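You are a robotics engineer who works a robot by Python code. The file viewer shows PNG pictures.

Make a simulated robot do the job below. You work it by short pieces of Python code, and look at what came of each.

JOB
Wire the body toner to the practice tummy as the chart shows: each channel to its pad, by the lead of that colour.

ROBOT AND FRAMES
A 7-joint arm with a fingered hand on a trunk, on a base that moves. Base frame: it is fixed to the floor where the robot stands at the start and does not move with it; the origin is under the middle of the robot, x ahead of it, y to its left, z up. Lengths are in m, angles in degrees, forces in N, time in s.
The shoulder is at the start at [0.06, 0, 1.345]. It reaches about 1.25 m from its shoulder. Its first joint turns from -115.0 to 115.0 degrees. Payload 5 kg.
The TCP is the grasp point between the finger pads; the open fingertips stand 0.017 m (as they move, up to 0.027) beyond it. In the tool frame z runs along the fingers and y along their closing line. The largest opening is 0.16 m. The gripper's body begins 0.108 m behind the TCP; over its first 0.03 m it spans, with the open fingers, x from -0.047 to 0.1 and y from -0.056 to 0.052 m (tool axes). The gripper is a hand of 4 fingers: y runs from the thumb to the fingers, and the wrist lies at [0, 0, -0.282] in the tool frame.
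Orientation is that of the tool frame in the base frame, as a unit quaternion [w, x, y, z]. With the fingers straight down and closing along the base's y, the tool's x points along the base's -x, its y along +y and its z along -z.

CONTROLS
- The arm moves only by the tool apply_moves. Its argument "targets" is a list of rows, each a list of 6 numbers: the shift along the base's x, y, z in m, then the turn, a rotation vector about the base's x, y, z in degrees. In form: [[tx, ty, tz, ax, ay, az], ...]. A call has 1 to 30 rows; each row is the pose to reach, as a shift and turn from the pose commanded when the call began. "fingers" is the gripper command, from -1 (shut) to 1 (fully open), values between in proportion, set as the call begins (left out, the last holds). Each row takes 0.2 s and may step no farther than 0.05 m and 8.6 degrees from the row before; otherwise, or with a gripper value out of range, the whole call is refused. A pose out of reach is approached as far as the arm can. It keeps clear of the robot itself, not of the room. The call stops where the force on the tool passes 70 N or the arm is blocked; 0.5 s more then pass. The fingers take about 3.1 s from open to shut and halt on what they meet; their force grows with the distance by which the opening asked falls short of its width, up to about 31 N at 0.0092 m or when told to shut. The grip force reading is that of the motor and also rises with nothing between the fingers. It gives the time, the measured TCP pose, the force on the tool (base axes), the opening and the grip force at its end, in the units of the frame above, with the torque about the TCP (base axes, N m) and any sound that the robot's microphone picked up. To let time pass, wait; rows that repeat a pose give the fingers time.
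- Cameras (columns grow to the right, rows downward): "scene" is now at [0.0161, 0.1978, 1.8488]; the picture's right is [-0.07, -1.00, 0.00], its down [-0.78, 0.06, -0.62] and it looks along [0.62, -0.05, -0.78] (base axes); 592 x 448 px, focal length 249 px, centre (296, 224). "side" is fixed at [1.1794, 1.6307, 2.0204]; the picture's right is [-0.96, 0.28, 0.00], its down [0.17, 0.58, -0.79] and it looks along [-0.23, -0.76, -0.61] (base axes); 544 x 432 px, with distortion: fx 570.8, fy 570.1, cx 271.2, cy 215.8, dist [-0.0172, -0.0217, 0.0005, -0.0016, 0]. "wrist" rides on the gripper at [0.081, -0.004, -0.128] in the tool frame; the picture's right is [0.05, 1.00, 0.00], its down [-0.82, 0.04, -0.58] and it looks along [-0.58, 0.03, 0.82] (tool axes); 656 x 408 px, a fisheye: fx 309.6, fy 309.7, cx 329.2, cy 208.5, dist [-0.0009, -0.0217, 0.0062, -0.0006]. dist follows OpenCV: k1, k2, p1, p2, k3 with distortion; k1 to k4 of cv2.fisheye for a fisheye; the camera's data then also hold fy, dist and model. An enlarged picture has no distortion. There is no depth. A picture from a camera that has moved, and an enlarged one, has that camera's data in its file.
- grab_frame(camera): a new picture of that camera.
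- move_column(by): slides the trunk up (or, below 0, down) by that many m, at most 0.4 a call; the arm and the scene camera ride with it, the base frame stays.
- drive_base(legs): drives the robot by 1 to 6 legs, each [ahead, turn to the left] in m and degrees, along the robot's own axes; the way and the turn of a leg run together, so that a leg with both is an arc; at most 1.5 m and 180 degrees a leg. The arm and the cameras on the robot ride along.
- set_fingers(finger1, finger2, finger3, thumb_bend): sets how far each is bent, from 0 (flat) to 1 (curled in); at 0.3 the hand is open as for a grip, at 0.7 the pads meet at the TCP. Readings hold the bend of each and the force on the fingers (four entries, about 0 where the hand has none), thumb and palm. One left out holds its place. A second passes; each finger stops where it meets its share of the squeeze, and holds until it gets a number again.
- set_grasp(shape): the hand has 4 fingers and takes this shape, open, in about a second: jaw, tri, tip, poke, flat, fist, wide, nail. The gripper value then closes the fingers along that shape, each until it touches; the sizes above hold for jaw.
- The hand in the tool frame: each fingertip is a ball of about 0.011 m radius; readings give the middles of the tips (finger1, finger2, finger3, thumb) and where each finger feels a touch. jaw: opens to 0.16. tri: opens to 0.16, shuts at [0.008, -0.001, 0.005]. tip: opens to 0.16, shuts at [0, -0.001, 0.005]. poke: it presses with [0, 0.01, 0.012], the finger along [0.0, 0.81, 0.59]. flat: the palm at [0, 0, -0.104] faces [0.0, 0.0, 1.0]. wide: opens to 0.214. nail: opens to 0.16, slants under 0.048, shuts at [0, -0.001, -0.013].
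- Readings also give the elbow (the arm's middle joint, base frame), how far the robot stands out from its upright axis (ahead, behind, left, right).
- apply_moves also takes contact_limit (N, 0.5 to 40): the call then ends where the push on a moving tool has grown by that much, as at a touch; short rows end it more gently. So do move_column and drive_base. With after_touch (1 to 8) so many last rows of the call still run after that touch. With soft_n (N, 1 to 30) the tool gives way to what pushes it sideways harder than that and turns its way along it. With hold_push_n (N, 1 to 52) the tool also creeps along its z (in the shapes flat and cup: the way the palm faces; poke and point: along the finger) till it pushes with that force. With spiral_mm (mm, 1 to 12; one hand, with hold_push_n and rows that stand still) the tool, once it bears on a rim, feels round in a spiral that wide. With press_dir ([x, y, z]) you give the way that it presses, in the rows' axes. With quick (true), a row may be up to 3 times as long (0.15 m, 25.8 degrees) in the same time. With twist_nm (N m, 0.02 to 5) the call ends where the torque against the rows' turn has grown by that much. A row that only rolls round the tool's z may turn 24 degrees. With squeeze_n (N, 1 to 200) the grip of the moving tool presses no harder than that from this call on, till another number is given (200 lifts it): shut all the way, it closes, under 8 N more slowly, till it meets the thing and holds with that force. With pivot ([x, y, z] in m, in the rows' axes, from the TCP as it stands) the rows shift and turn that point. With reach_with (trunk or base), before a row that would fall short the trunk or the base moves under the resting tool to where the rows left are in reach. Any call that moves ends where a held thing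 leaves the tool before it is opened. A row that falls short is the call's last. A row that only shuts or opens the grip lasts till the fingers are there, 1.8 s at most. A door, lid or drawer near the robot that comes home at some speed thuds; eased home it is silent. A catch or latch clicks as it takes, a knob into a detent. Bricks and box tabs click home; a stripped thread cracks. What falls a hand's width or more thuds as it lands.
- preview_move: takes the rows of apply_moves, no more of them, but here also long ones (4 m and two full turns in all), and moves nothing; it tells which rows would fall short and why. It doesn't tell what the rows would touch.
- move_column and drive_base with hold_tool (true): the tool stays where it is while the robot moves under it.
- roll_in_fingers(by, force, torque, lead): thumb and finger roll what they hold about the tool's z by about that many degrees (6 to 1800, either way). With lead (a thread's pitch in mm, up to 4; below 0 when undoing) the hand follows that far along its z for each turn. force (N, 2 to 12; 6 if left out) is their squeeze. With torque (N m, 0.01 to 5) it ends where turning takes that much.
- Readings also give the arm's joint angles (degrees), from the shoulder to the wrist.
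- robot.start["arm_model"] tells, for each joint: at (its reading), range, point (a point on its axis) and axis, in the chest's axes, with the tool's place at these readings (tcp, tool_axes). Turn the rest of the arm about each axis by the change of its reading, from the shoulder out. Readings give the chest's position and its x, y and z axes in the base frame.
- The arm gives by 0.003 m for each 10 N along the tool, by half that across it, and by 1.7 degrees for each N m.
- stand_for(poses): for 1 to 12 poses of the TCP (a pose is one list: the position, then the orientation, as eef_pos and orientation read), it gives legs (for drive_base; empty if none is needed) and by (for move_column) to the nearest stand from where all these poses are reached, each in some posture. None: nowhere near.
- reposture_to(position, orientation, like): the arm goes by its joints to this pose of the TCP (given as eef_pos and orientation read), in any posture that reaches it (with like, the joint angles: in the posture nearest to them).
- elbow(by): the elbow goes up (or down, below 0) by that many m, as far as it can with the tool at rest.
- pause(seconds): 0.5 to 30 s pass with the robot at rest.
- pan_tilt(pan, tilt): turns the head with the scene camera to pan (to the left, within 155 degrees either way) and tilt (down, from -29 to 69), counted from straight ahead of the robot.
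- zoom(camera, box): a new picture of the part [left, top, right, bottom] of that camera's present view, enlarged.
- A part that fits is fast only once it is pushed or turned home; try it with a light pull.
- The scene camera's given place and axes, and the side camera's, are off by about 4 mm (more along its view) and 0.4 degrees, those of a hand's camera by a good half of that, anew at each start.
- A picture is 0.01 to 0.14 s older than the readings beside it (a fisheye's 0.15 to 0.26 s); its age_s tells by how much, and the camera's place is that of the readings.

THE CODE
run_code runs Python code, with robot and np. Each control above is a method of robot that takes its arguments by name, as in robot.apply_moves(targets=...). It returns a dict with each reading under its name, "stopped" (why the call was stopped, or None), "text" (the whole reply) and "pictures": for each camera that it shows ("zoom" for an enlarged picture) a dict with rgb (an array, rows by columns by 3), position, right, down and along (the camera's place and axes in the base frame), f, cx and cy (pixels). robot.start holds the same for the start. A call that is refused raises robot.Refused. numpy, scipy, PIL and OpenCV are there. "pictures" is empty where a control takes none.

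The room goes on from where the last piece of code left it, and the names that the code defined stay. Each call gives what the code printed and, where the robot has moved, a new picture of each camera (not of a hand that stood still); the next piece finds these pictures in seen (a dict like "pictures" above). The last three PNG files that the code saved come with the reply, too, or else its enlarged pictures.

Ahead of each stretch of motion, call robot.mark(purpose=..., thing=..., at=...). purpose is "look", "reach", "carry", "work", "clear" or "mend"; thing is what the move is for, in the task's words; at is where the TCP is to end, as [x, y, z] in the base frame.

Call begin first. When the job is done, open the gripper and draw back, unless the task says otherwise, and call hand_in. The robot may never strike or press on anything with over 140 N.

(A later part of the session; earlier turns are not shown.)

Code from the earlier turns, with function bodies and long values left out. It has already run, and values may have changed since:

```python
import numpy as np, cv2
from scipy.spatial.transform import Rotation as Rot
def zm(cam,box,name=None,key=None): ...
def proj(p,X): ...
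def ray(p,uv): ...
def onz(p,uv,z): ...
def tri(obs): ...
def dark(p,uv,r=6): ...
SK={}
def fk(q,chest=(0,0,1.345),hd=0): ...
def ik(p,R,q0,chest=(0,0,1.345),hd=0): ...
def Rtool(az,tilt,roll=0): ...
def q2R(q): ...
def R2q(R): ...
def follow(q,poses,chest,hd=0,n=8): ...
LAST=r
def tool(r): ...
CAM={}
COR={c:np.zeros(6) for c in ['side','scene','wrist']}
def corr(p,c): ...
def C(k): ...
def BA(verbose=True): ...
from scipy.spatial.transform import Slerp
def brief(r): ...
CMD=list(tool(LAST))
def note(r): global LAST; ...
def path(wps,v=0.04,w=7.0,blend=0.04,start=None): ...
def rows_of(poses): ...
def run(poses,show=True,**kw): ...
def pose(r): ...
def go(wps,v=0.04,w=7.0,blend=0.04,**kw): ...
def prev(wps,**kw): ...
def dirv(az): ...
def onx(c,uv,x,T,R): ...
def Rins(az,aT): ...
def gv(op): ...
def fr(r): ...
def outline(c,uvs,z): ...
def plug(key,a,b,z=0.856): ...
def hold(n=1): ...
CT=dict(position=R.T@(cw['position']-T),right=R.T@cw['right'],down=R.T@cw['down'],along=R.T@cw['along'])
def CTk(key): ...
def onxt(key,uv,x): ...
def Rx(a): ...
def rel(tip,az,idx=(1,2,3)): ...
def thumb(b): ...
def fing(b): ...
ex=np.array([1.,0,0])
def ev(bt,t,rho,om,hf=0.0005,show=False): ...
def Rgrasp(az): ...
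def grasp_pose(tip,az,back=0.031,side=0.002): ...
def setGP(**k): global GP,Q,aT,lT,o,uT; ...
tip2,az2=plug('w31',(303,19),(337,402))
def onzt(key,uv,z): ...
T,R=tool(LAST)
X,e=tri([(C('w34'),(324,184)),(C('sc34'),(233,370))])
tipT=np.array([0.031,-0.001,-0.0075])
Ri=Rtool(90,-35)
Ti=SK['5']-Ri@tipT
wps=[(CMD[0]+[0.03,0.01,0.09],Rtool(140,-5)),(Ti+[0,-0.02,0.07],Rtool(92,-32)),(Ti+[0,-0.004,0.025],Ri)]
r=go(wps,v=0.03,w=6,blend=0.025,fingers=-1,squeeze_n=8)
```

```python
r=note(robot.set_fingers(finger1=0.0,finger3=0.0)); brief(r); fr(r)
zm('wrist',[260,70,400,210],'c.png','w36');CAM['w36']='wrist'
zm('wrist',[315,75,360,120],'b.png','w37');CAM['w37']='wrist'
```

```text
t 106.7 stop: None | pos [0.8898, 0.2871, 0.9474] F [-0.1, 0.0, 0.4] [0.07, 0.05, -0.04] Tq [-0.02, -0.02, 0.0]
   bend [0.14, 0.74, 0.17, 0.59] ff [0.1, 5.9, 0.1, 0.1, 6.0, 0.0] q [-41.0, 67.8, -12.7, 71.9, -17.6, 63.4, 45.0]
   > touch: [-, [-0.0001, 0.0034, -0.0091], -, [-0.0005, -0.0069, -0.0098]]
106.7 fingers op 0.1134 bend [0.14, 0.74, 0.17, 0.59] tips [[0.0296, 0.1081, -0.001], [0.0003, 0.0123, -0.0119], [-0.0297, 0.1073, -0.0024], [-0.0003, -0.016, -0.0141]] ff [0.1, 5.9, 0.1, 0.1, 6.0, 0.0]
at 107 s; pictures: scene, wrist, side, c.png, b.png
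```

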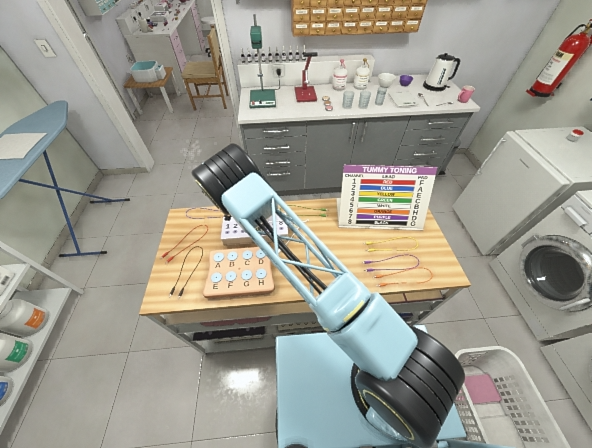

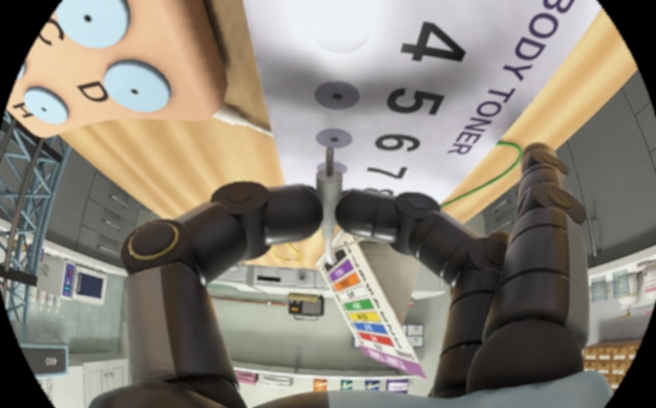

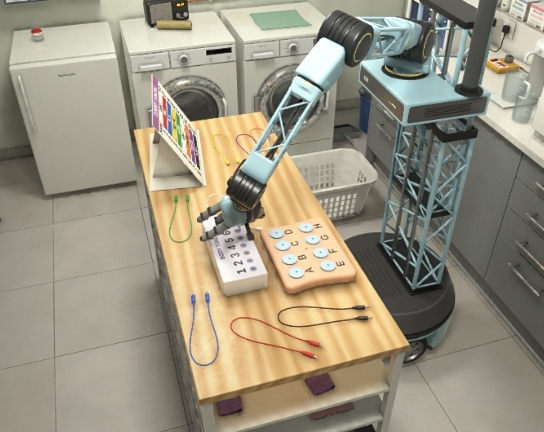

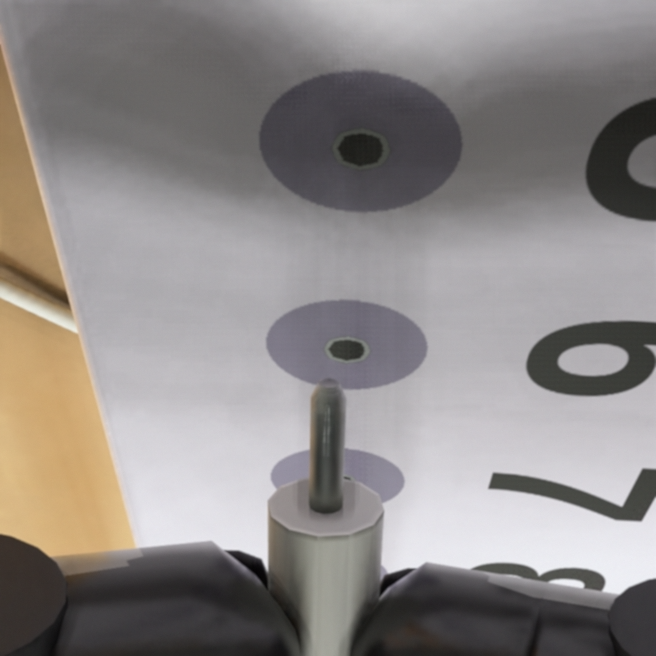

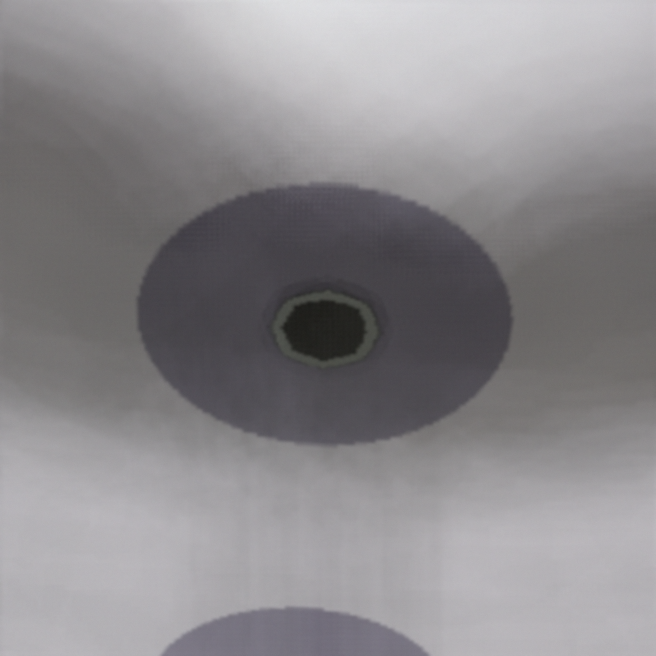

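```python
HE=[]
_zm=zm
def zm(cam,box,name=None,key=None):
    p=_zm(cam,box,name,key)
    if key: CAM[key]=cam
    if cam=='wrist':
        T,R=tool(LAST); s=(R.T@(p['position']-T),R.T@np.stack([p['right'],p['down'],p['along']],1))
        if not HE or np.linalg.norm(HE[-1][0]-s[0])>1e-9: HE.append(s)
    return p
for pos,al,rt in [((0.0807,-0.0059,-0.128),(-0.5786,0.0293,0.815),(0.0518,0.9987,0.0008)),((0.0807,-0.0055,-0.1294),(-0.5764,0.0277,0.8167),(0.0508,0.9987,0.0021)),((0.0811,-0.004,-0.1296),(-0.5764,0.031,0.8166),(0.052,0.9987,0.0)),((0.0797,-0.0052,-0.1292),(-0.577,0.029,0.816),(0.052,0.9987,0.0))]:
    HE.append((np.array(pos),np.stack([rt,np.cross(al,rt),al],1)))
zm('wrist',[260,70,400,210],None,'w36b')
def updCT():
    global CT
    B=Rot.from_matrix([h[1] for h in HE]).mean().as_matrix()
    q=corr(dict(position=np.mean([h[0] for h in HE],0),right=B[:,0],down=B[:,1],along=B[:,2]),COR['wrist']); CT=q
updCT(); print(CT)
def hole_t(key,uv,zh,T=None,R=None):
    """hole in the tool frame: ray from the hand camera met with the level zh"""
    if T is None: T,R=CMD
    o,d=ray(CTk(key),uv); ow=T+R@o; dw=R@d
    return o+d*(zh-ow[2])/dw[2]
tipT=onzt('w36',(328,381),-0.0075); print('tipT',tipT)
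for k,uv in [('5',(361,148)),('6',(346,349))]:
    h=hole_t('w36',uv,0.914); print(k,h,CMD[0]+CMD[1]@h,onz(C('w36'),uv,0.914),SK[k])
print(CMD[0],LAST['eef_pos'])
h=hole_t('w36',(361,148),0.914); H=CMD[0]+CMD[1]@h
Ri=Rtool(90,-35,-2)
tc=tipT-0.0017*ex
r=go([(H+[0,-0.002,0.0045]-Ri@tc,Ri)],v=0.005); fr(r)
zm('wrist',[290,100,370,180],'c.png','w38')
zm('side',[205,200,265,248],'b.png','sd38')
```

```text
{'position': array([ 0.0827, -0.0052, -0.128 ]), 'right': array([0.0512, 0.9987, 0.0011]), 'down': array([-0.815 ,  0.0424, -0.5779]), 'along': array([-0.5772,  0.0287,  0.8161])}
tipT [ 0.0295 -0.0023 -0.0075]
5 [0.0466 0.0002 0.0117] [0.8894 0.3183 0.914 ] [0.8892 0.3206 0.914 ] [0.8882 0.3205 0.9136]
6 [0.0161 0.0008 0.033 ] [0.89  0.281 0.914] [0.8894 0.2845 0.914 ] [0.8886 0.2845 0.9137]
[0.8892 0.2868 0.9503] [0.8898, 0.2871, 0.9474]
t 108.4 stop: None | pos [0.8905, 0.2907, 0.9262] F [-0.2, -0.2, -0.5]  Tq [0.03, 0.02, 0.01]
   bend [0.15, 0.74, 0.12, 0.59] ff [0.0, 5.8, 0.1, 0.0, 5.9, 0.1] q [-42.0, 69.7, -13.6, 71.5, -18.0, 61.3, 47.4]
   > touch: [-, [-0.0002, 0.0039, -0.0085], -, [-0.0001, -0.0071, -0.0104]]
   > joints allow a turn about the tool's z of: [160.0, -240.0]
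108.4 fingers op 0.1129 bend [0.15, 0.74, 0.12, 0.59] tips [[0.0299, 0.1076, -0.0014], [0.0003, 0.0123, -0.0119], [-0.0299, 0.1135, -0.006], [-0.0003, -0.016, -0.0141]] ff [0.0, 5.8, 0.1, 0.0, 5.9, 0.1]
at 108 s; pictures: scene, wrist, side, c.png, b.png
```

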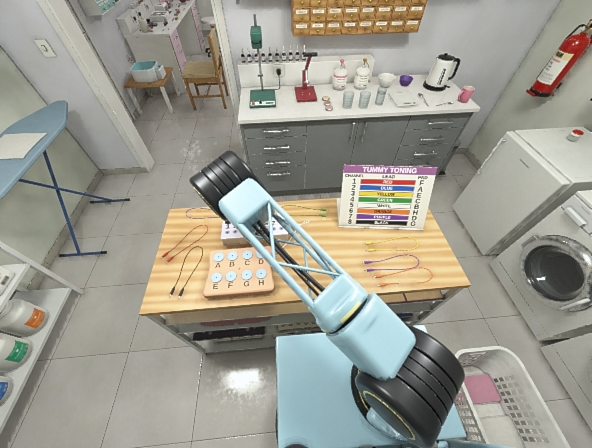

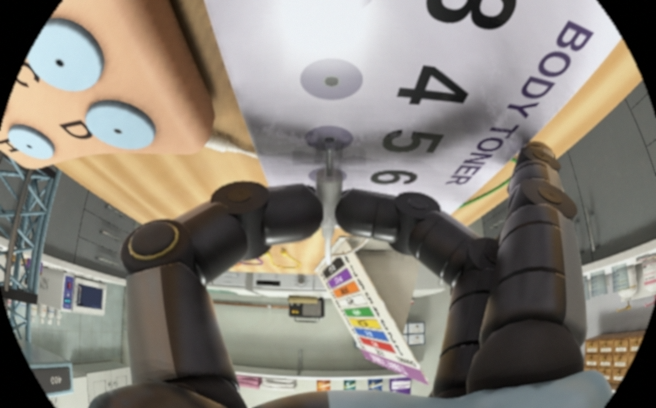

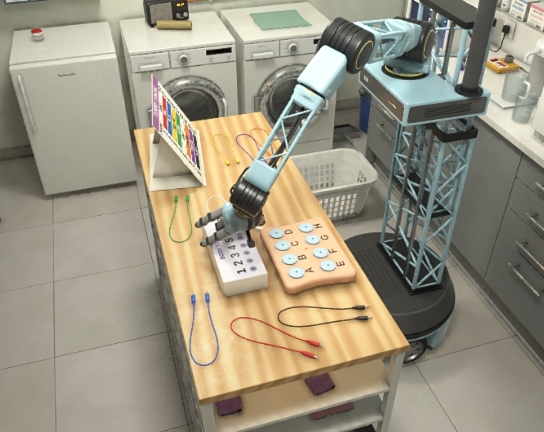

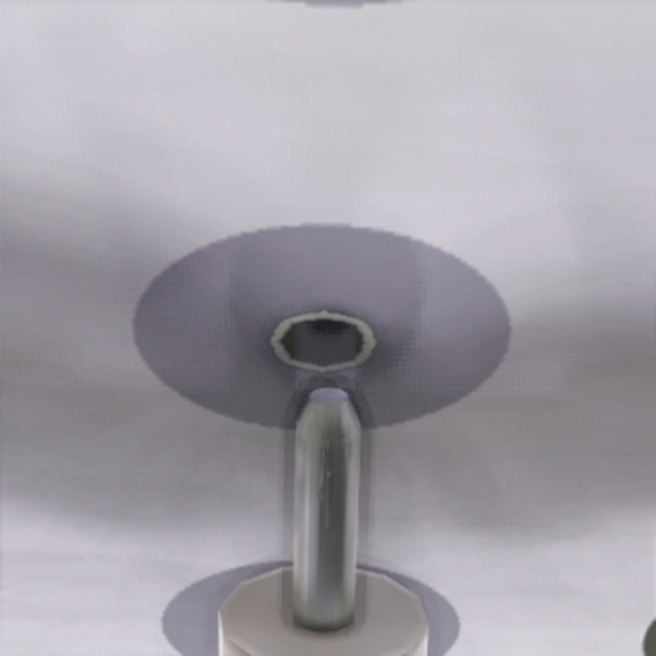

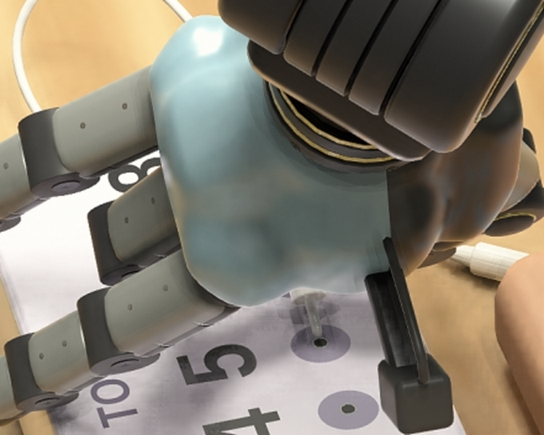

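```python
def campose(key):
    c=C(key); Bc=np.stack([c['right'],c['down'],c['along']],1); Bt=np.stack([CT['right'],CT['down'],CT['along']],1)
    Rw=Bc@Bt.T; return c['position']-Rw@CT['position'],Rw
def sync(key=None):
    T,R=tool(LAST)
    if key:
        Tw,Rw=campose(key); T=(T+Tw)/2; R=Rot.from_matrix([R,Rw]).mean().as_matrix()
    print('sync mm',(T-CMD[0])*1e3,np.degrees(Rot.from_matrix(R@CMD[1].T).as_rotvec())); CMD[:]=[T,R]
sync('w38')
tipT=onzt('w38',(327,395),-0.0075); tc=tipT-0.0015*ex
h=hole_t('w38',(324,341),0.914); H=CMD[0]+CMD[1]@h; print('tip',CMD[0]+CMD[1]@tc,'hole',H, 'ring width',np.linalg.norm(hole_t('w38',(272,341),0.914)-hole_t('w38',(377,341),0.914)))
robot.mark(purpose='work',thing='white plug into channel 5',at=(H-CMD[1]@tc).tolist())
R_=CMD[1].copy()
r=run([(H+[0,-0.001,0.0025]-R_@tc,R_),(H+[0,0,0.0015]-R_@tc,R_)]+[(H+[0,0.0003,0.0003]-R_@tc,R_)]*4); fr(r)
zm('wrist',[290,100,370,180],'c.png','w39')
```

```text
sync mm [-0.6147  0.8799 -2.1922] [ 0.016   1.0803 -0.6229]
tip [0.8889 0.3173 0.9163] hole [0.8886 0.3217 0.914 ] ring width 0.005583796318211792
t 109.7 stop: None | pos [0.8893, 0.2951, 0.9243] F [0.2, -1.1, -0.4] [0.63, -0.21, 0.46] Tq [0.01, -0.02, -0.01]
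   bend [0.15, 0.74, 0.07, 0.59] ff [0.5, 6.0, 0.0, 0.0, 5.9, 0.1] q [-42.2, 70.0, -13.5, 71.0, -17.8, 61.6, 47.6]
   > touch: [[0.0342, 0.0928, -0.0075], [-0.0001, 0.0037, -0.0085], -, [0.0004, -0.007, -0.0095]]
   > joints allow a turn about the tool's z of: [160.0, -240.0]
109.7 fingers op 0.1136 bend [0.15, 0.74, 0.07, 0.59] tips [[0.0293, 0.1086, -0.0006], [0.0003, 0.0123, -0.0119], [-0.0298, 0.1192, -0.0106], [-0.0003, -0.016, -0.0141]] ff [0.5, 6.0, 0.0, 0.0, 5.9, 0.1]
at 110 s; pictures: scene, wrist, side, c.png
```

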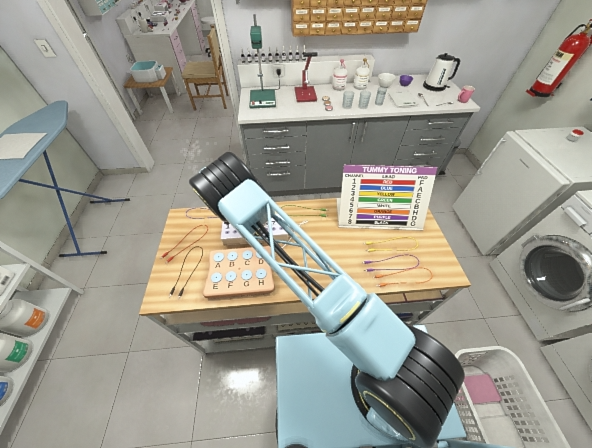

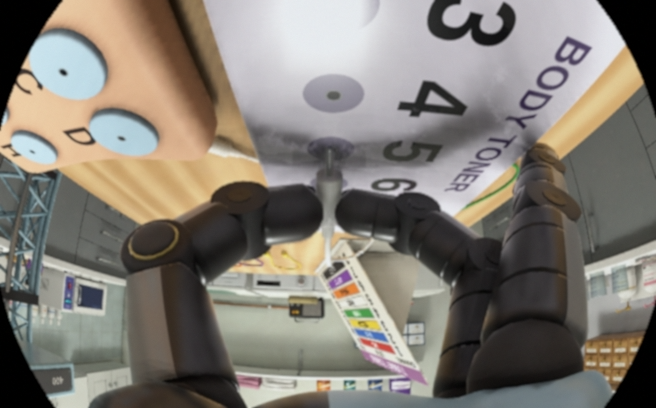

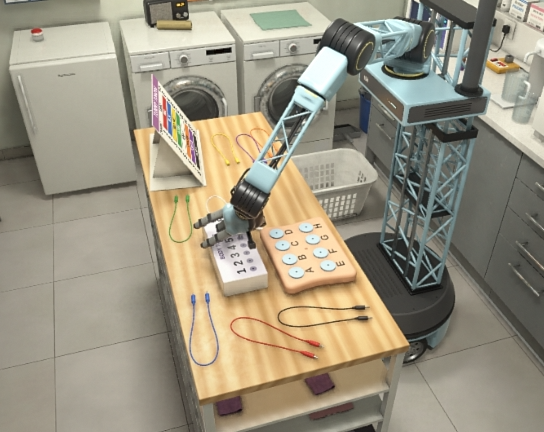

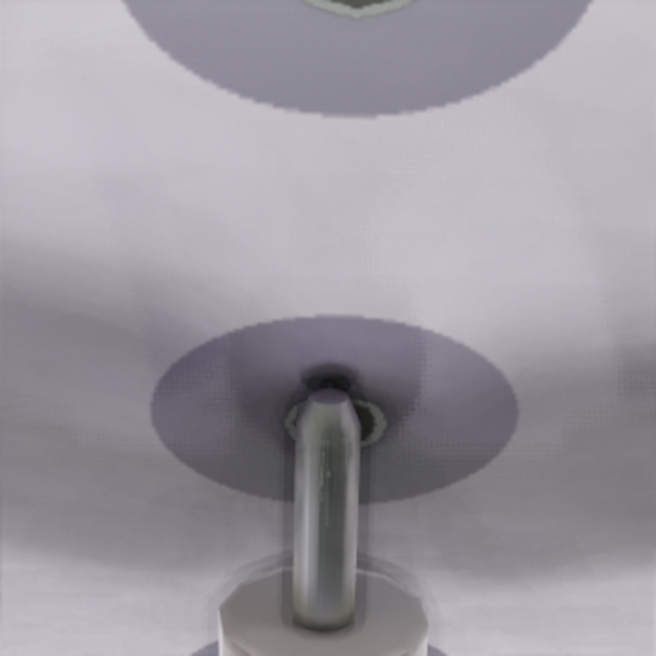

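```python
c=C('w36'); a=onz(c,(260,141),0.9136); b=onz(c,(462,141),0.9136); print('disc',np.linalg.norm(a-b),(a+b)/2)
a2=onz(c,(266,344),0.9136); b2=onz(c,(427,344),0.9136); print('disc',np.linalg.norm(a2-b2),(a2+b2)/2, np.linalg.norm((a+b)/2-(a2+b2)/2))
DD=np.linalg.norm(a-b)*0.036/np.linalg.norm((a+b)/2-(a2+b2)/2); print(DD)
def bysize(key,l,r,D):
    o,d1=ray(CTk(key),l); o,d2=ray(CTk(key),r); ang=np.arccos(d1@d2); d=(d1+d2)/np.linalg.norm(d1+d2)
    return o+d*D/2/np.sin(ang/2)
for key,l,rr in [('w38',(133,327),(511,327)),('w39',(151,409),(518,409))]:
    h=bysize(key,l,rr,DD); print(key,'disc centre - tip centre (world)',CMD[1]@(h-tc)*1e3, h)
print('tip by body width',bysize('w39',(219,620),(428,620),0.012),'front centre',onzt('w39',(324,618),-0.0075),tipT)
```

```text
disc 0.020055489726685867 [0.8891 0.3211 0.9136]
disc 0.020150434265953365 [0.8894 0.285  0.9136] 0.036120823551037406
0.0199884044487672
w38 disc centre - tip centre (world) [-0.3835  4.8522 -2.7913] [ 0.0335 -0.0028 -0.008 ]
w39 disc centre - tip centre (world) [ 0.4722  0.1061 -0.6758] [ 0.0284 -0.0019 -0.007 ]
tip by body width [ 0.0157 -0.0018 -0.0077] front centre [ 0.0157 -0.0018 -0.0075] [ 0.0294 -0.0023 -0.0075]
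at 110 s; pictures: none, as the robot has not moved
```

```python
Ptip=CMD[0]+CMD[1]@tc
R_=Rot.from_euler('y',-3,degrees=True).as_matrix()@CMD[1]
r=run([(Ptip+[0.0003,-0.0004,0]-R_@tc,R_),(Ptip+[0.0003,-0.0004,-0.0008]-R_@tc,R_)]+[(Ptip+[0.0003,-0.0002,-0.0018]-R_@tc,R_)]*4); fr(r)
zm('wrist',[290,100,370,180],'c.png','w40')
zm('side',[205,200,265,248],'b.png','sd38')
```

```text
t 111.0 stop: None | pos [0.8901, 0.2939, 0.9232] F [-0.4, 0.3, -0.1] [-0.04, -0.02, 0.09] Tq [0.02, 0.02, 0.04]
   bend [0.15, 0.74, 0.07, 0.59] ff [0.0, 5.9, 0.0, 0.0, 6.2, 0.0] q [-43.7, 69.5, -14.9, 73.0, -18.6, 58.7, 50.4]
   > touch: [-, [-0.0001, 0.0043, -0.009], -, [0.0011, -0.0075, -0.0097]]
   > joints allow a turn about the tool's z of: [160.0, -240.0]
111.0 fingers op 0.1136 bend [0.15, 0.74, 0.07, 0.59] tips [[0.0293, 0.1086, -0.0006], [0.0003, 0.0123, -0.0119], [-0.0298, 0.1192, -0.0106], [-0.0003, -0.016, -0.0141]] ff [0.0, 5.9, 0.0, 0.0, 6.2, 0.0]
at 111 s; pictures: scene, wrist, side, c.png, b.png
```

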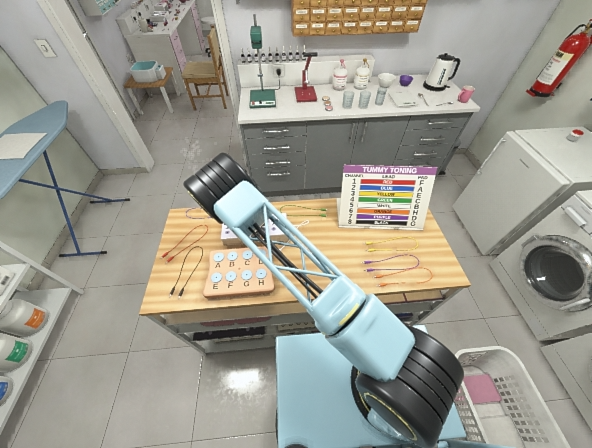

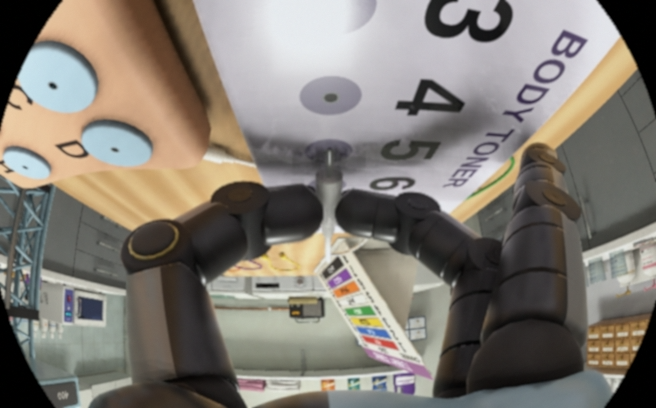

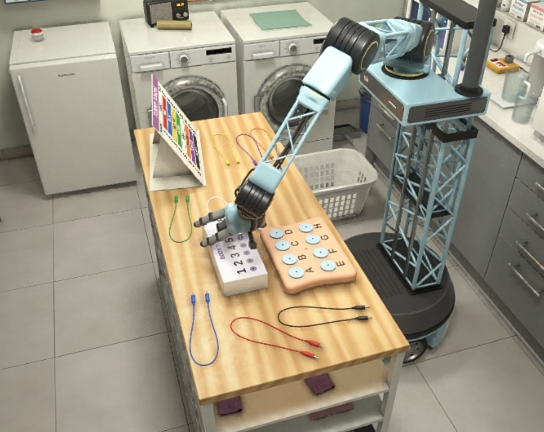

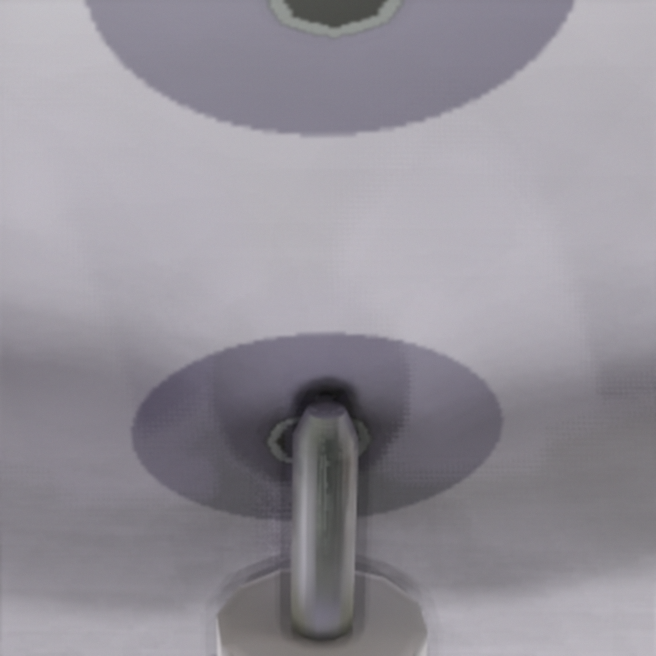

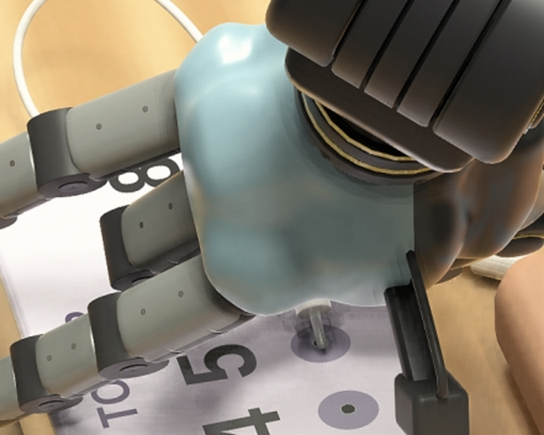

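```python
zs=0.9136
c=C('w40'); l=onz(c,(132,432),zs); rr=onz(c,(502,420),zs); Hc=(l+rr)/2; print('disc',Hc,np.linalg.norm(l-rr),'ring',onz(c,(319,440),zs+0.0004))
E=onz(c,(327,410),zs+0.00075); print('tip end',E,(E-Hc)*1e3)
o,d=ray(CTk('w40'),(327,410)); dist=np.linalg.norm(E-c['position']); print('tip in tool',o+d*dist)
ctr=E-0.00175*np.array([0,np.cos(np.radians(33)),-np.sin(np.radians(33))]); dlt=Hc-ctr; dlt[2]=0; print(dlt)
r=run([(CMD[0]+dlt*0.5,CMD[1]),(CMD[0]+dlt,CMD[1]),(CMD[0]+dlt+[0,0,-0.001],CMD[1])]+[(CMD[0]+dlt+[0,0,-0.002],CMD[1])]*3); fr(r)
zm('wrist',[290,100,370,180],'c.png','w41')
zm('side',[220,222,260,254],'b.png','sd38')
```

```text
disc [0.8879 0.322  0.9136] 0.019941407458011432 ring [0.888  0.3212 0.914 ]
tip end [0.8883 0.3249 0.9143] [0.4027 2.9115 0.75  ]
tip in tool [ 0.0303 -0.0024 -0.0115]
[-0.0004 -0.0014  0.    ]
t 112.3 stop: None | pos [0.8883, 0.2927, 0.9208] F [-0.5, -2.1, 2.4] [-0.09, -2.56, 2.46] Tq [0.02, 0.0, 0.05]
   bend [0.15, 0.74, 0.07, 0.59] ff [0.0, 6.1, 0.0, 0.0, 6.3, 0.1] q [-43.6, 69.6, -14.9, 73.4, -18.6, 58.3, 50.4]
   > touch: [-, [-0.0002, 0.0046, -0.0092], -, [0.0015, -0.0068, -0.0109]]
   > joints allow a turn about the tool's z of: [160.0, -240.0]
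112.3 fingers op 0.1136 bend [0.15, 0.74, 0.07, 0.59] tips [[0.0293, 0.1086, -0.0006], [0.0003, 0.0123, -0.0119], [-0.0298, 0.1192, -0.0106], [-0.0003, -0.016, -0.0141]] ff [0.0, 6.1, 0.0, 0.0, 6.3, 0.1]
at 112 s; pictures: scene, wrist, side, c.png, b.png
```

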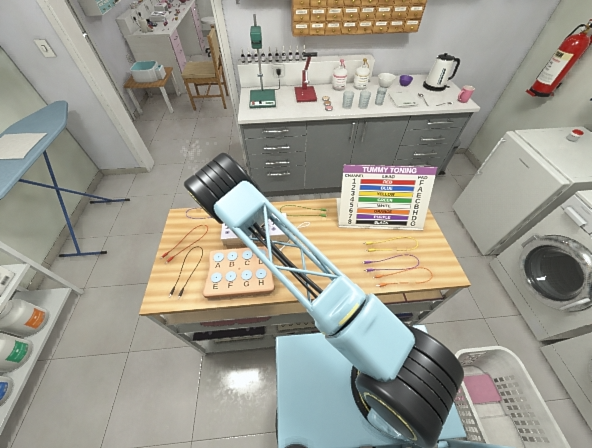

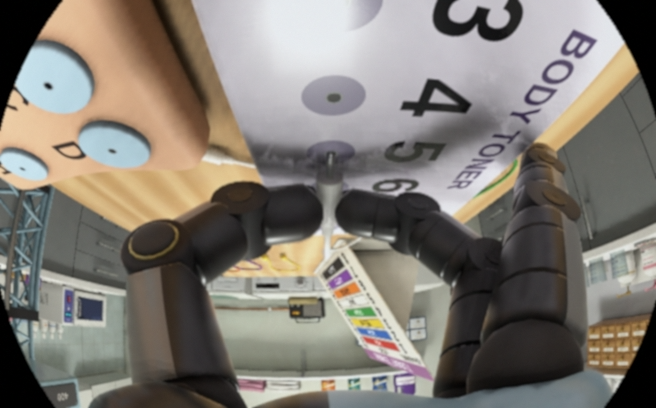

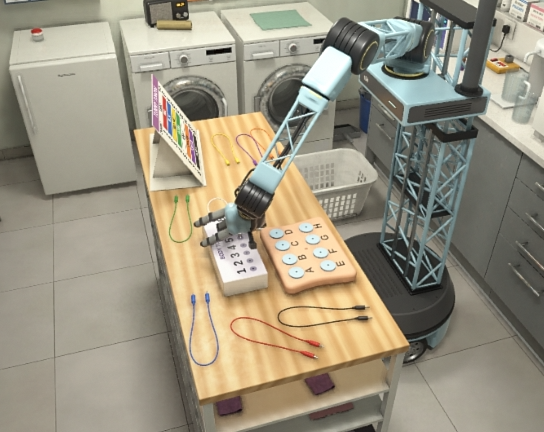

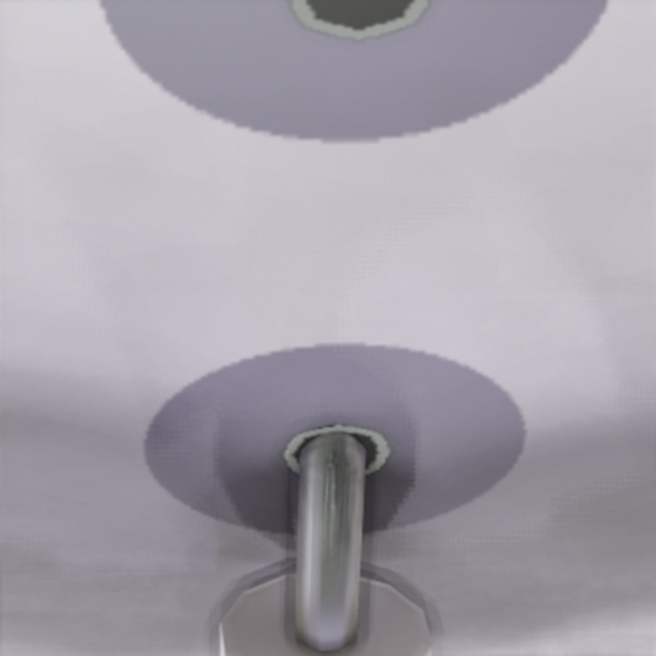

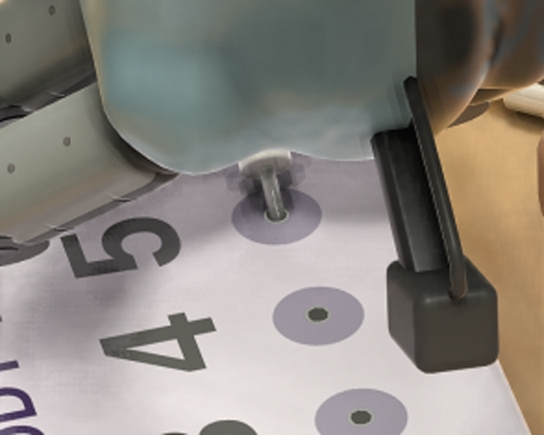

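```python
r=note(robot.set_fingers(finger1=0.0,finger3=0.0)); fr(r)
PV=np.array([0.0005,-0.0015,-0.009])
Hh=Hc+[0,0,-0.0003]; Hh[:2]=(CMD[0]+CMD[1]@np.array([0.0285,-0.0024,-0.0125]))[:2]; print('hole',Hh,Hc)
Pv=CMD[0]+CMD[1]@PV; d=Pv-Hh; L=np.linalg.norm(d); print(d,L,np.degrees(np.arcsin(d[2]/L)))
def arc(Hh,Pv,R0,R1,L1,n,upto=1.0,f0=0.0):
    d=Pv-Hh; L=np.linalg.norm(d); u=d/L; rv=np.cross(u,[0,0,1.]); rv*=np.arccos(u[2])/np.linalg.norm(rv); sl=Slerp([0,1],Rot.from_matrix([R0,R1])); out=[]
    for s in np.linspace(f0,upto,n+1)[1:]:
        R_=sl(s).as_matrix(); out.append((Hh+Rot.from_rotvec(rv*s).apply(u)*(L+(L1-L)*s)-R_@PV,R_))
    return out
R1=Rtool(90,-20,-1)
ARC=arc(Hh,Pv,CMD[1].copy(),R1,L-0.001,12)
r=run(ARC[:6]+[ARC[5]]*2); fr(r)
zm('wrist',[270,100,390,220],'c.png','w42')
zm('side',[220,222,260,254],'b.png','sd38')
```

```text
113.2 fingers op 0.1136 bend [0.15, 0.74, 0.05, 0.59] tips [[0.0293, 0.1086, -0.0006], [0.0003, 0.0123, -0.0119], [-0.0299, 0.1209, -0.0119], [-0.0003, -0.016, -0.0141]] ff [0.1, 6.3, 0.0, 0.0, 6.2, 0.1]
hole [0.8882 0.3237 0.9133] [0.8879 0.322  0.9136]
[-0.0003 -0.025   0.0142] 0.028689947110362116 29.56816280258166
t 114.9 stop: None | pos [0.889, 0.3038, 0.9297] F [-0.6, -0.4, 0.6] [0.21, 0.06, 0.2] Tq [-0.03, 0.0, 0.04]
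   bend [0.15, 0.74, 0.04, 0.86] ff [0.0, 6.4, 0.1, 0.0, 6.3, 0.0] q [-40.4, 65.8, -11.4, 76.3, -16.4, 53.7, 46.7]
   > touch: [-, [0.0004, 0.0037, -0.0052], -, [0.0013, -0.0073, -0.0066]]
   > joints allow a turn about the tool's z of: [170.0, -240.0]
114.9 fingers op 0.1137 bend [0.15, 0.74, 0.04, 0.86] tips [[0.0293, 0.1086, -0.0006], [-0.0002, 0.0111, -0.0122], [-0.0296, 0.1222, -0.0116], [-0.0003, -0.016, -0.0141]] ff [0.0, 6.4, 0.1, 0.0, 6.3, 0.0]
at 115 s; pictures: scene, wrist, side, c.png, b.png
```

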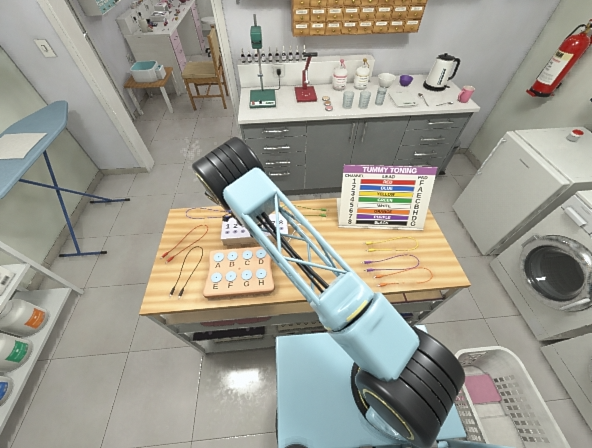

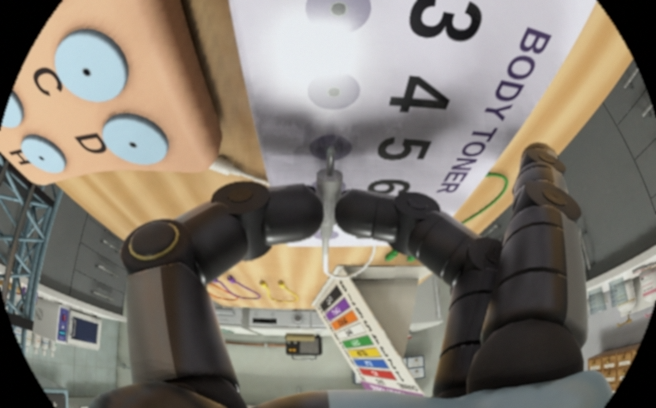

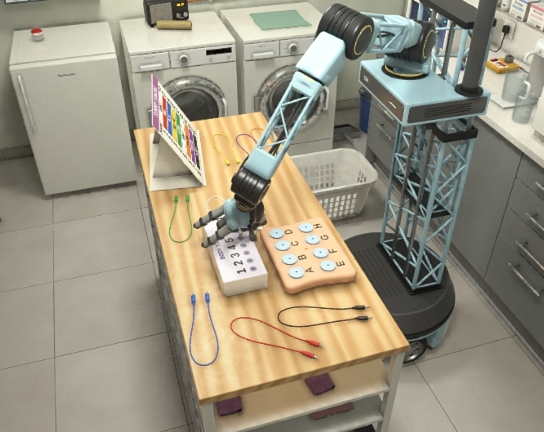

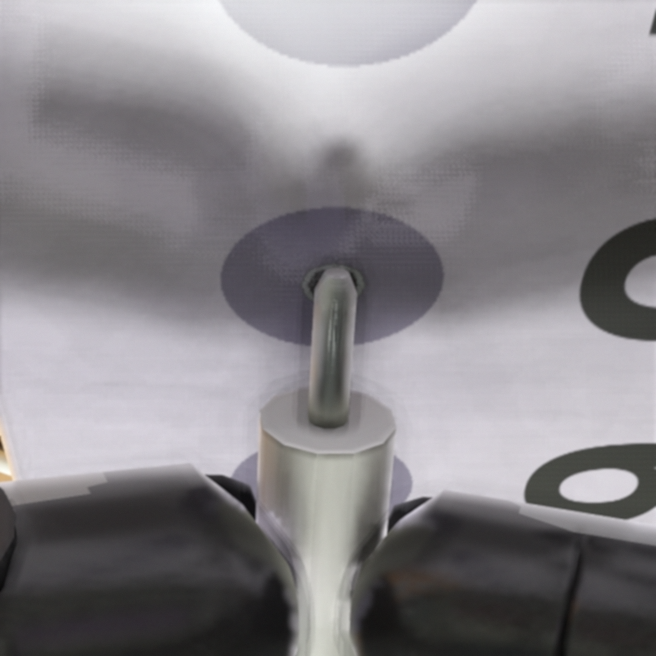

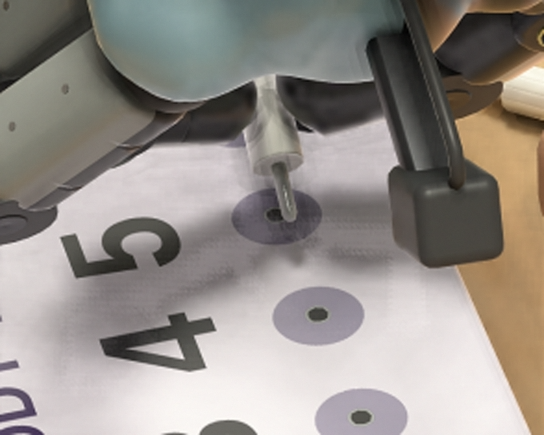

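```python
zm('wrist',[270,120,390,290],'c.png','w43')
Tw,Rw=campose('w42')
def toolpt(obs,key):
    X,e=tri([(C(k),uv) for k,uv in obs]); Tw,Rw=campose(key); return Rw.T@(X-Tw),X,e
# local offset of the side camera at the socket
print('side view of hole',proj(C('sd38'),Hc+[0,0,0.0004]),'seen (275,215)')
off=proj(C('sd38'),Hc+[0,0,0.0004])[0]-np.array([275,215])
c=C('w42'); print('disc',(onz(c,(220,278),zs)+onz(c,(443,278),zs))/2)
for nm,a,b in [('tip',(337,268),(290,220)),('front',(328,420),(279,163))]:
    print(nm,*toolpt([('w42',a),('sd38',np.array(b)+off)],'w42'))
print('by width',bysize('w42',(259,432),(396,432),0.012))
```

```text
side view of hole [[278.3108 215.6748]] seen (275,215)
disc [0.888  0.3226 0.9136]
tip [ 0.0308 -0.0017 -0.0103] [0.8876 0.3362 0.9236] [0.0002, 0.0002]
front [ 0.0173 -0.0018 -0.0109] [0.8871 0.3244 0.9303] [0.0004, 0.0004]
by width [ 0.0134 -0.0015 -0.0053]
at 115 s; pictures: c.png
```

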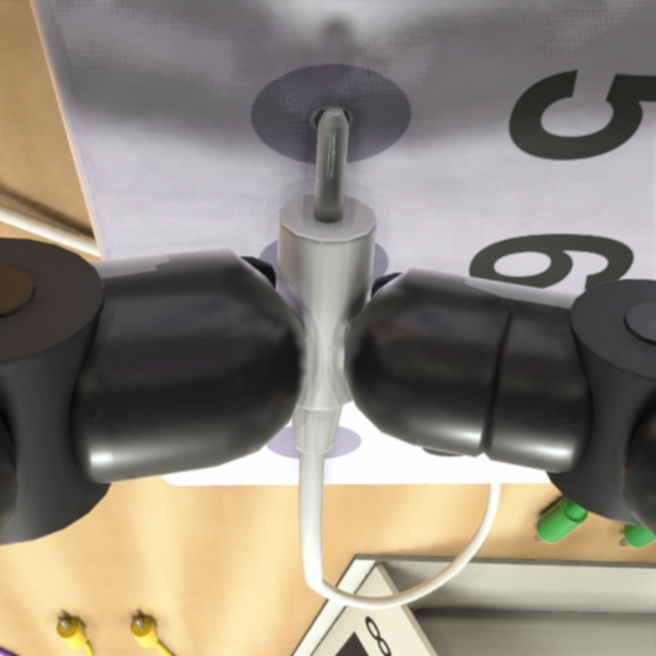

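```python
c=C('sd_toner'); TC=np.array([onz(c,uv,zs) for uv in [(94,60),(272,27),(397,311),(195,353)]]); print(TC)
AZP=84
St=np.array([0.945,0.232,zs])
def low(t):
    """height of the pinch point PV over a flat top when the tips just touch, at tilt t"""
    t=np.radians(t); s,c_=np.sin(t),np.cos(t)
    return max(0.0068*s+(-0.0015-PV[2])*c_, 0.0115+(-0.014-PV[2])*c_,0.0112+(-0.012-PV[2])*c_)
def st_pose(t,extra=0.001,St=St,az=AZP):
    R_=Rtool(az,t); return (St+[0,0,low(t)+extra]-R_@PV,R_)
ps=[st_pose(t) for t in np.arange(25,69,4.3)]
robot.mark(purpose='work',thing='turn the white plug upright in the fingers',at=ps[-1][0].tolist())
wps=[(CMD[0]+[0.005,-0.01,0.02],CMD[1]),st_pose(15,0.025),st_pose(22,0.008)]
prev(wps+[ps[-1]])
r=go(wps,v=0.02,w=6,blend=0.008,show=False)
r=run(ps[:5]+[ps[4]]*2); fr(r)
zm('wrist',[270,120,390,290],'c.png','w44')
zm('side',[185,180,255,236],'b.png','sd44')
zm('scene',[250,195,320,250],'a.png','sc44')
```

```text
[[0.9835 0.1899 0.9136]
 [0.8556 0.1884 0.9136]
 [0.853  0.4941 0.9136]
 [0.9808 0.4945 0.9136]]
every row is in reach
fingertips at the last pose, as now bent (base frame): [[1.055, 0.239, 0.949], [0.956, 0.228, 0.925], [1.065, 0.205, 0.898], [0.929, 0.228, 0.926]]
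t 119.0 stop: None | pos [0.9465, 0.2379, 0.9184] F [-0.6, 0.3, -0.2] [0.31, 0.63, 1.68] Tq [0.05, 0.0, 0.0]
   bend [0.15, 0.74, 0.04, 0.86] ff [0.0, 6.7, 0.0, 0.0, 6.9, 0.0] q [24.3, 75.0, 42.4, 89.4, 3.8, 24.3, -7.7]
   > touch: [-, [0.0015, 0.0033, -0.0039], -, [0.0005, -0.0066, -0.0034]]
   > joints allow a turn about the tool's z of: [220.0, -210.0]
119.0 fingers op 0.1138 bend [0.15, 0.74, 0.04, 0.86] tips [[0.0293, 0.1086, -0.0006], [-0.0002, 0.0111, -0.0122], [-0.0296, 0.1222, -0.0116], [-0.0003, -0.016, -0.0141]] ff [0.0, 6.7, 0.0, 0.0, 6.9, 0.0]
at 119 s; pictures: scene, wrist, side, c.png, b.png, a.png
```

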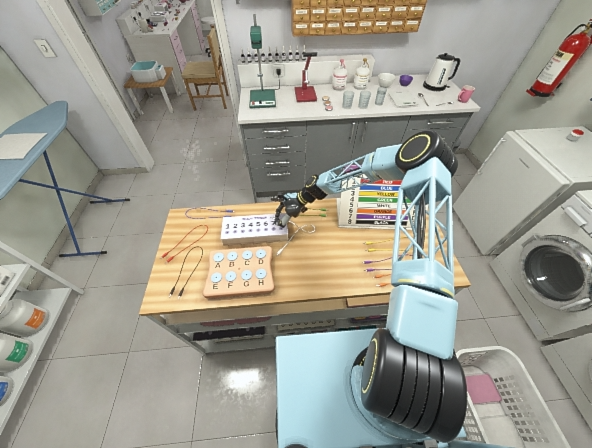

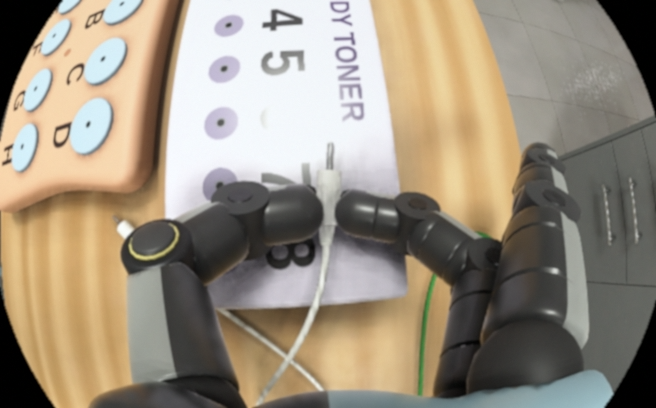

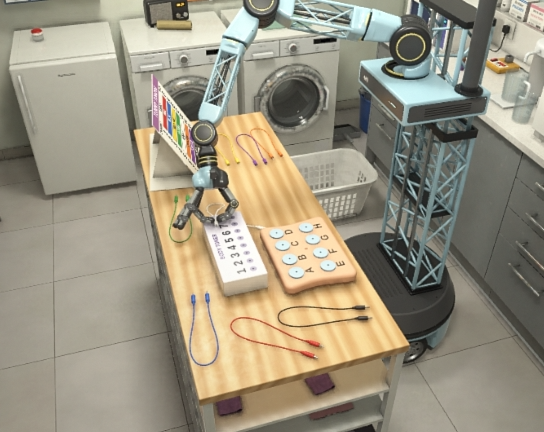

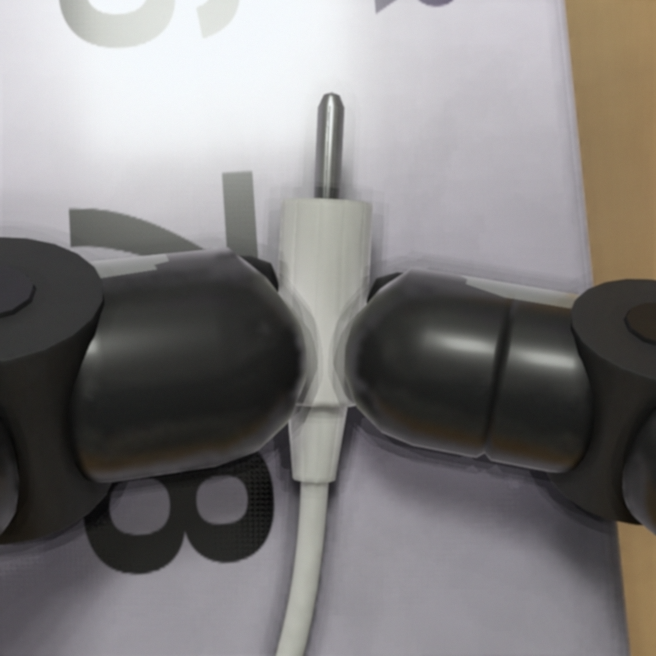

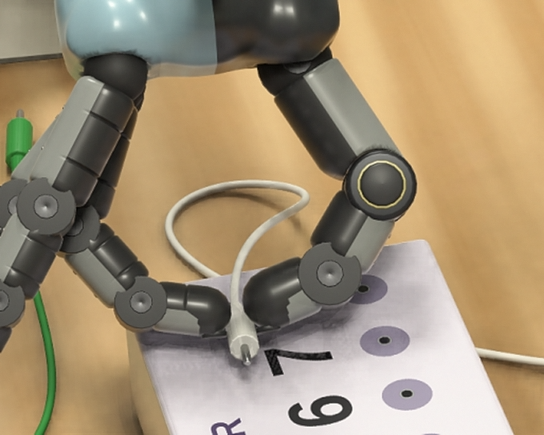

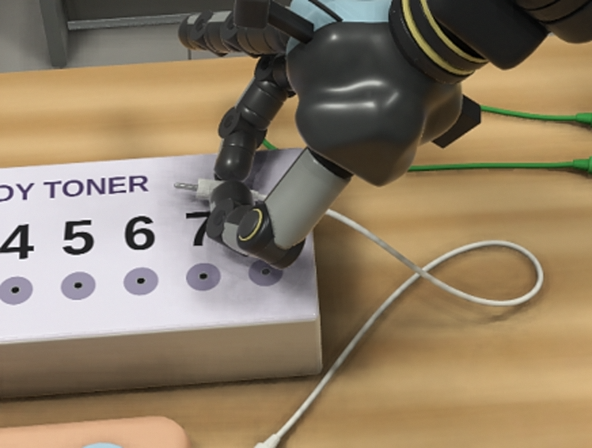

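```python
r=run(ps[5:]+[ps[-1]]*2); fr(r)
zm('wrist',[270,120,390,290],'c.png','w45')
zm('side',[185,180,255,236],'b.png','sd45')
zm('scene',[250,195,320,250],'a.png','sc45')
```

```text
t 120.7 stop: None | pos [0.9456, 0.2391, 0.921] F [-1.1, -0.1, 0.8] [-0.03, 0.0, 2.01] Tq [-0.02, 0.0, 0.04]
   bend [0.15, 0.74, 0.04, 0.59] ff [0.0, 7.0, 0.1, 0.0, 7.6, 0.0] q [38.8, 96.2, 59.0, 84.1, 3.5, 33.7, -24.0]
   > touch: [-, [-0.0025, 0.0041, -0.0039], -, [-0.0033, -0.0073, -0.0054]]
   > joints allow a turn about the tool's z of: [230.0, -60.0]
120.7 fingers op 0.1138 bend [0.15, 0.74, 0.04, 0.59] tips [[0.0293, 0.1086, -0.0006], [0.0003, 0.0121, -0.012], [-0.0296, 0.1222, -0.0116], [-0.0003, -0.016, -0.0141]] ff [0.0, 7.0, 0.1, 0.0, 7.6, 0.0]
at 121 s; pictures: scene, wrist, side, c.png, b.png, a.png
```

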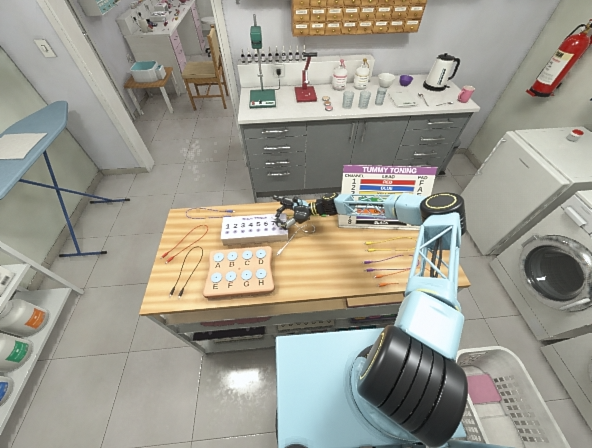

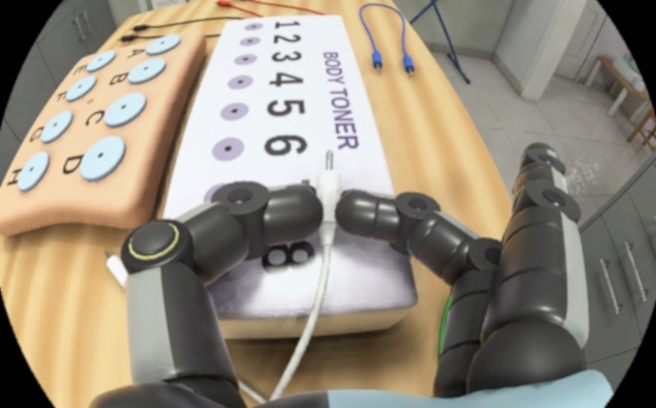

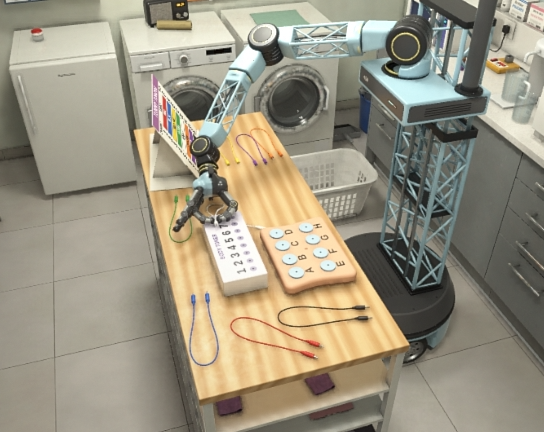

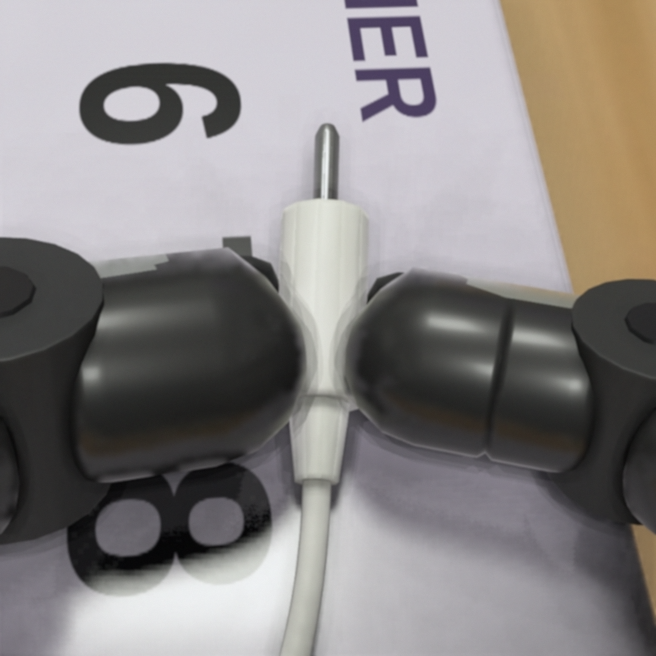

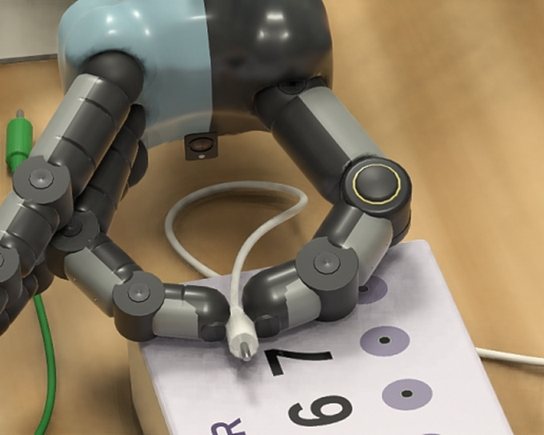

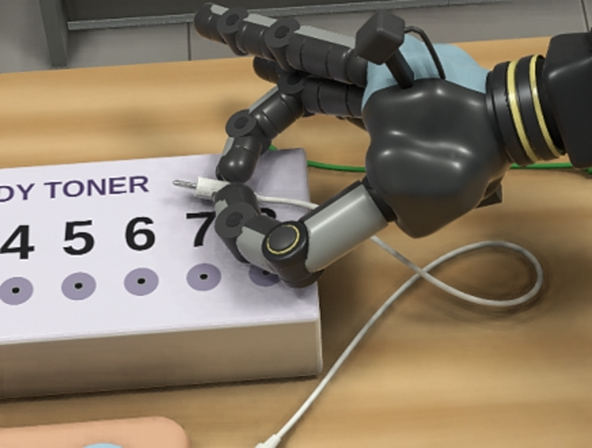

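```python
t1=toolpt([('w45',(327,124)),('sd45',(247,361)),('sc45',(173,181))],'w45'); print(t1)
t2=toolpt([('w45',(316,478)),('sd45',(236,305))],'w45'); print(t2)
d=t1[0]-t2[0]; print(np.linalg.norm(d),np.degrees(np.arctan2(d[0],d[2])))
t1=toolpt([('w44',(331,93)),('sd44',(248,364)),('sc44',(174,185))],'w44'); print(t1)
t2=toolpt([('w44',(313,482)),('sd44',(236,305))],'w44'); print(t2)
d=t1[0]-t2[0]; print(np.linalg.norm(d),np.degrees(np.arctan2(d[0],d[2])))
print(LAST['elbow'],LAST['chest position'])
```

```text
(array([ 0.0149, -0.0011,  0.021 ]), array([0.9479, 0.264 , 0.9288]), [0.0006, 0.0005, 0.0008])
(array([-0.0134, -0.0016, -0.0214]), array([0.9422, 0.2145, 0.9183]), [0.0001, 0.0001])
0.05094087364664714 33.76015685554874
(array([ 0.0238, -0.0022,  0.0109]), array([0.948 , 0.263 , 0.9258]), [0.0006, 0.0007, 0.0001])
(array([-0.0184, -0.0025, -0.0166]), array([0.9428, 0.2136, 0.9177]), [0.0007, 0.0007])
0.050291587546458676 56.90438020722038
[0.624, -0.2814, 1.268] [0.1586, -0.0006, 1.3437]
at 121 s; pictures: none, as the robot has not moved
```

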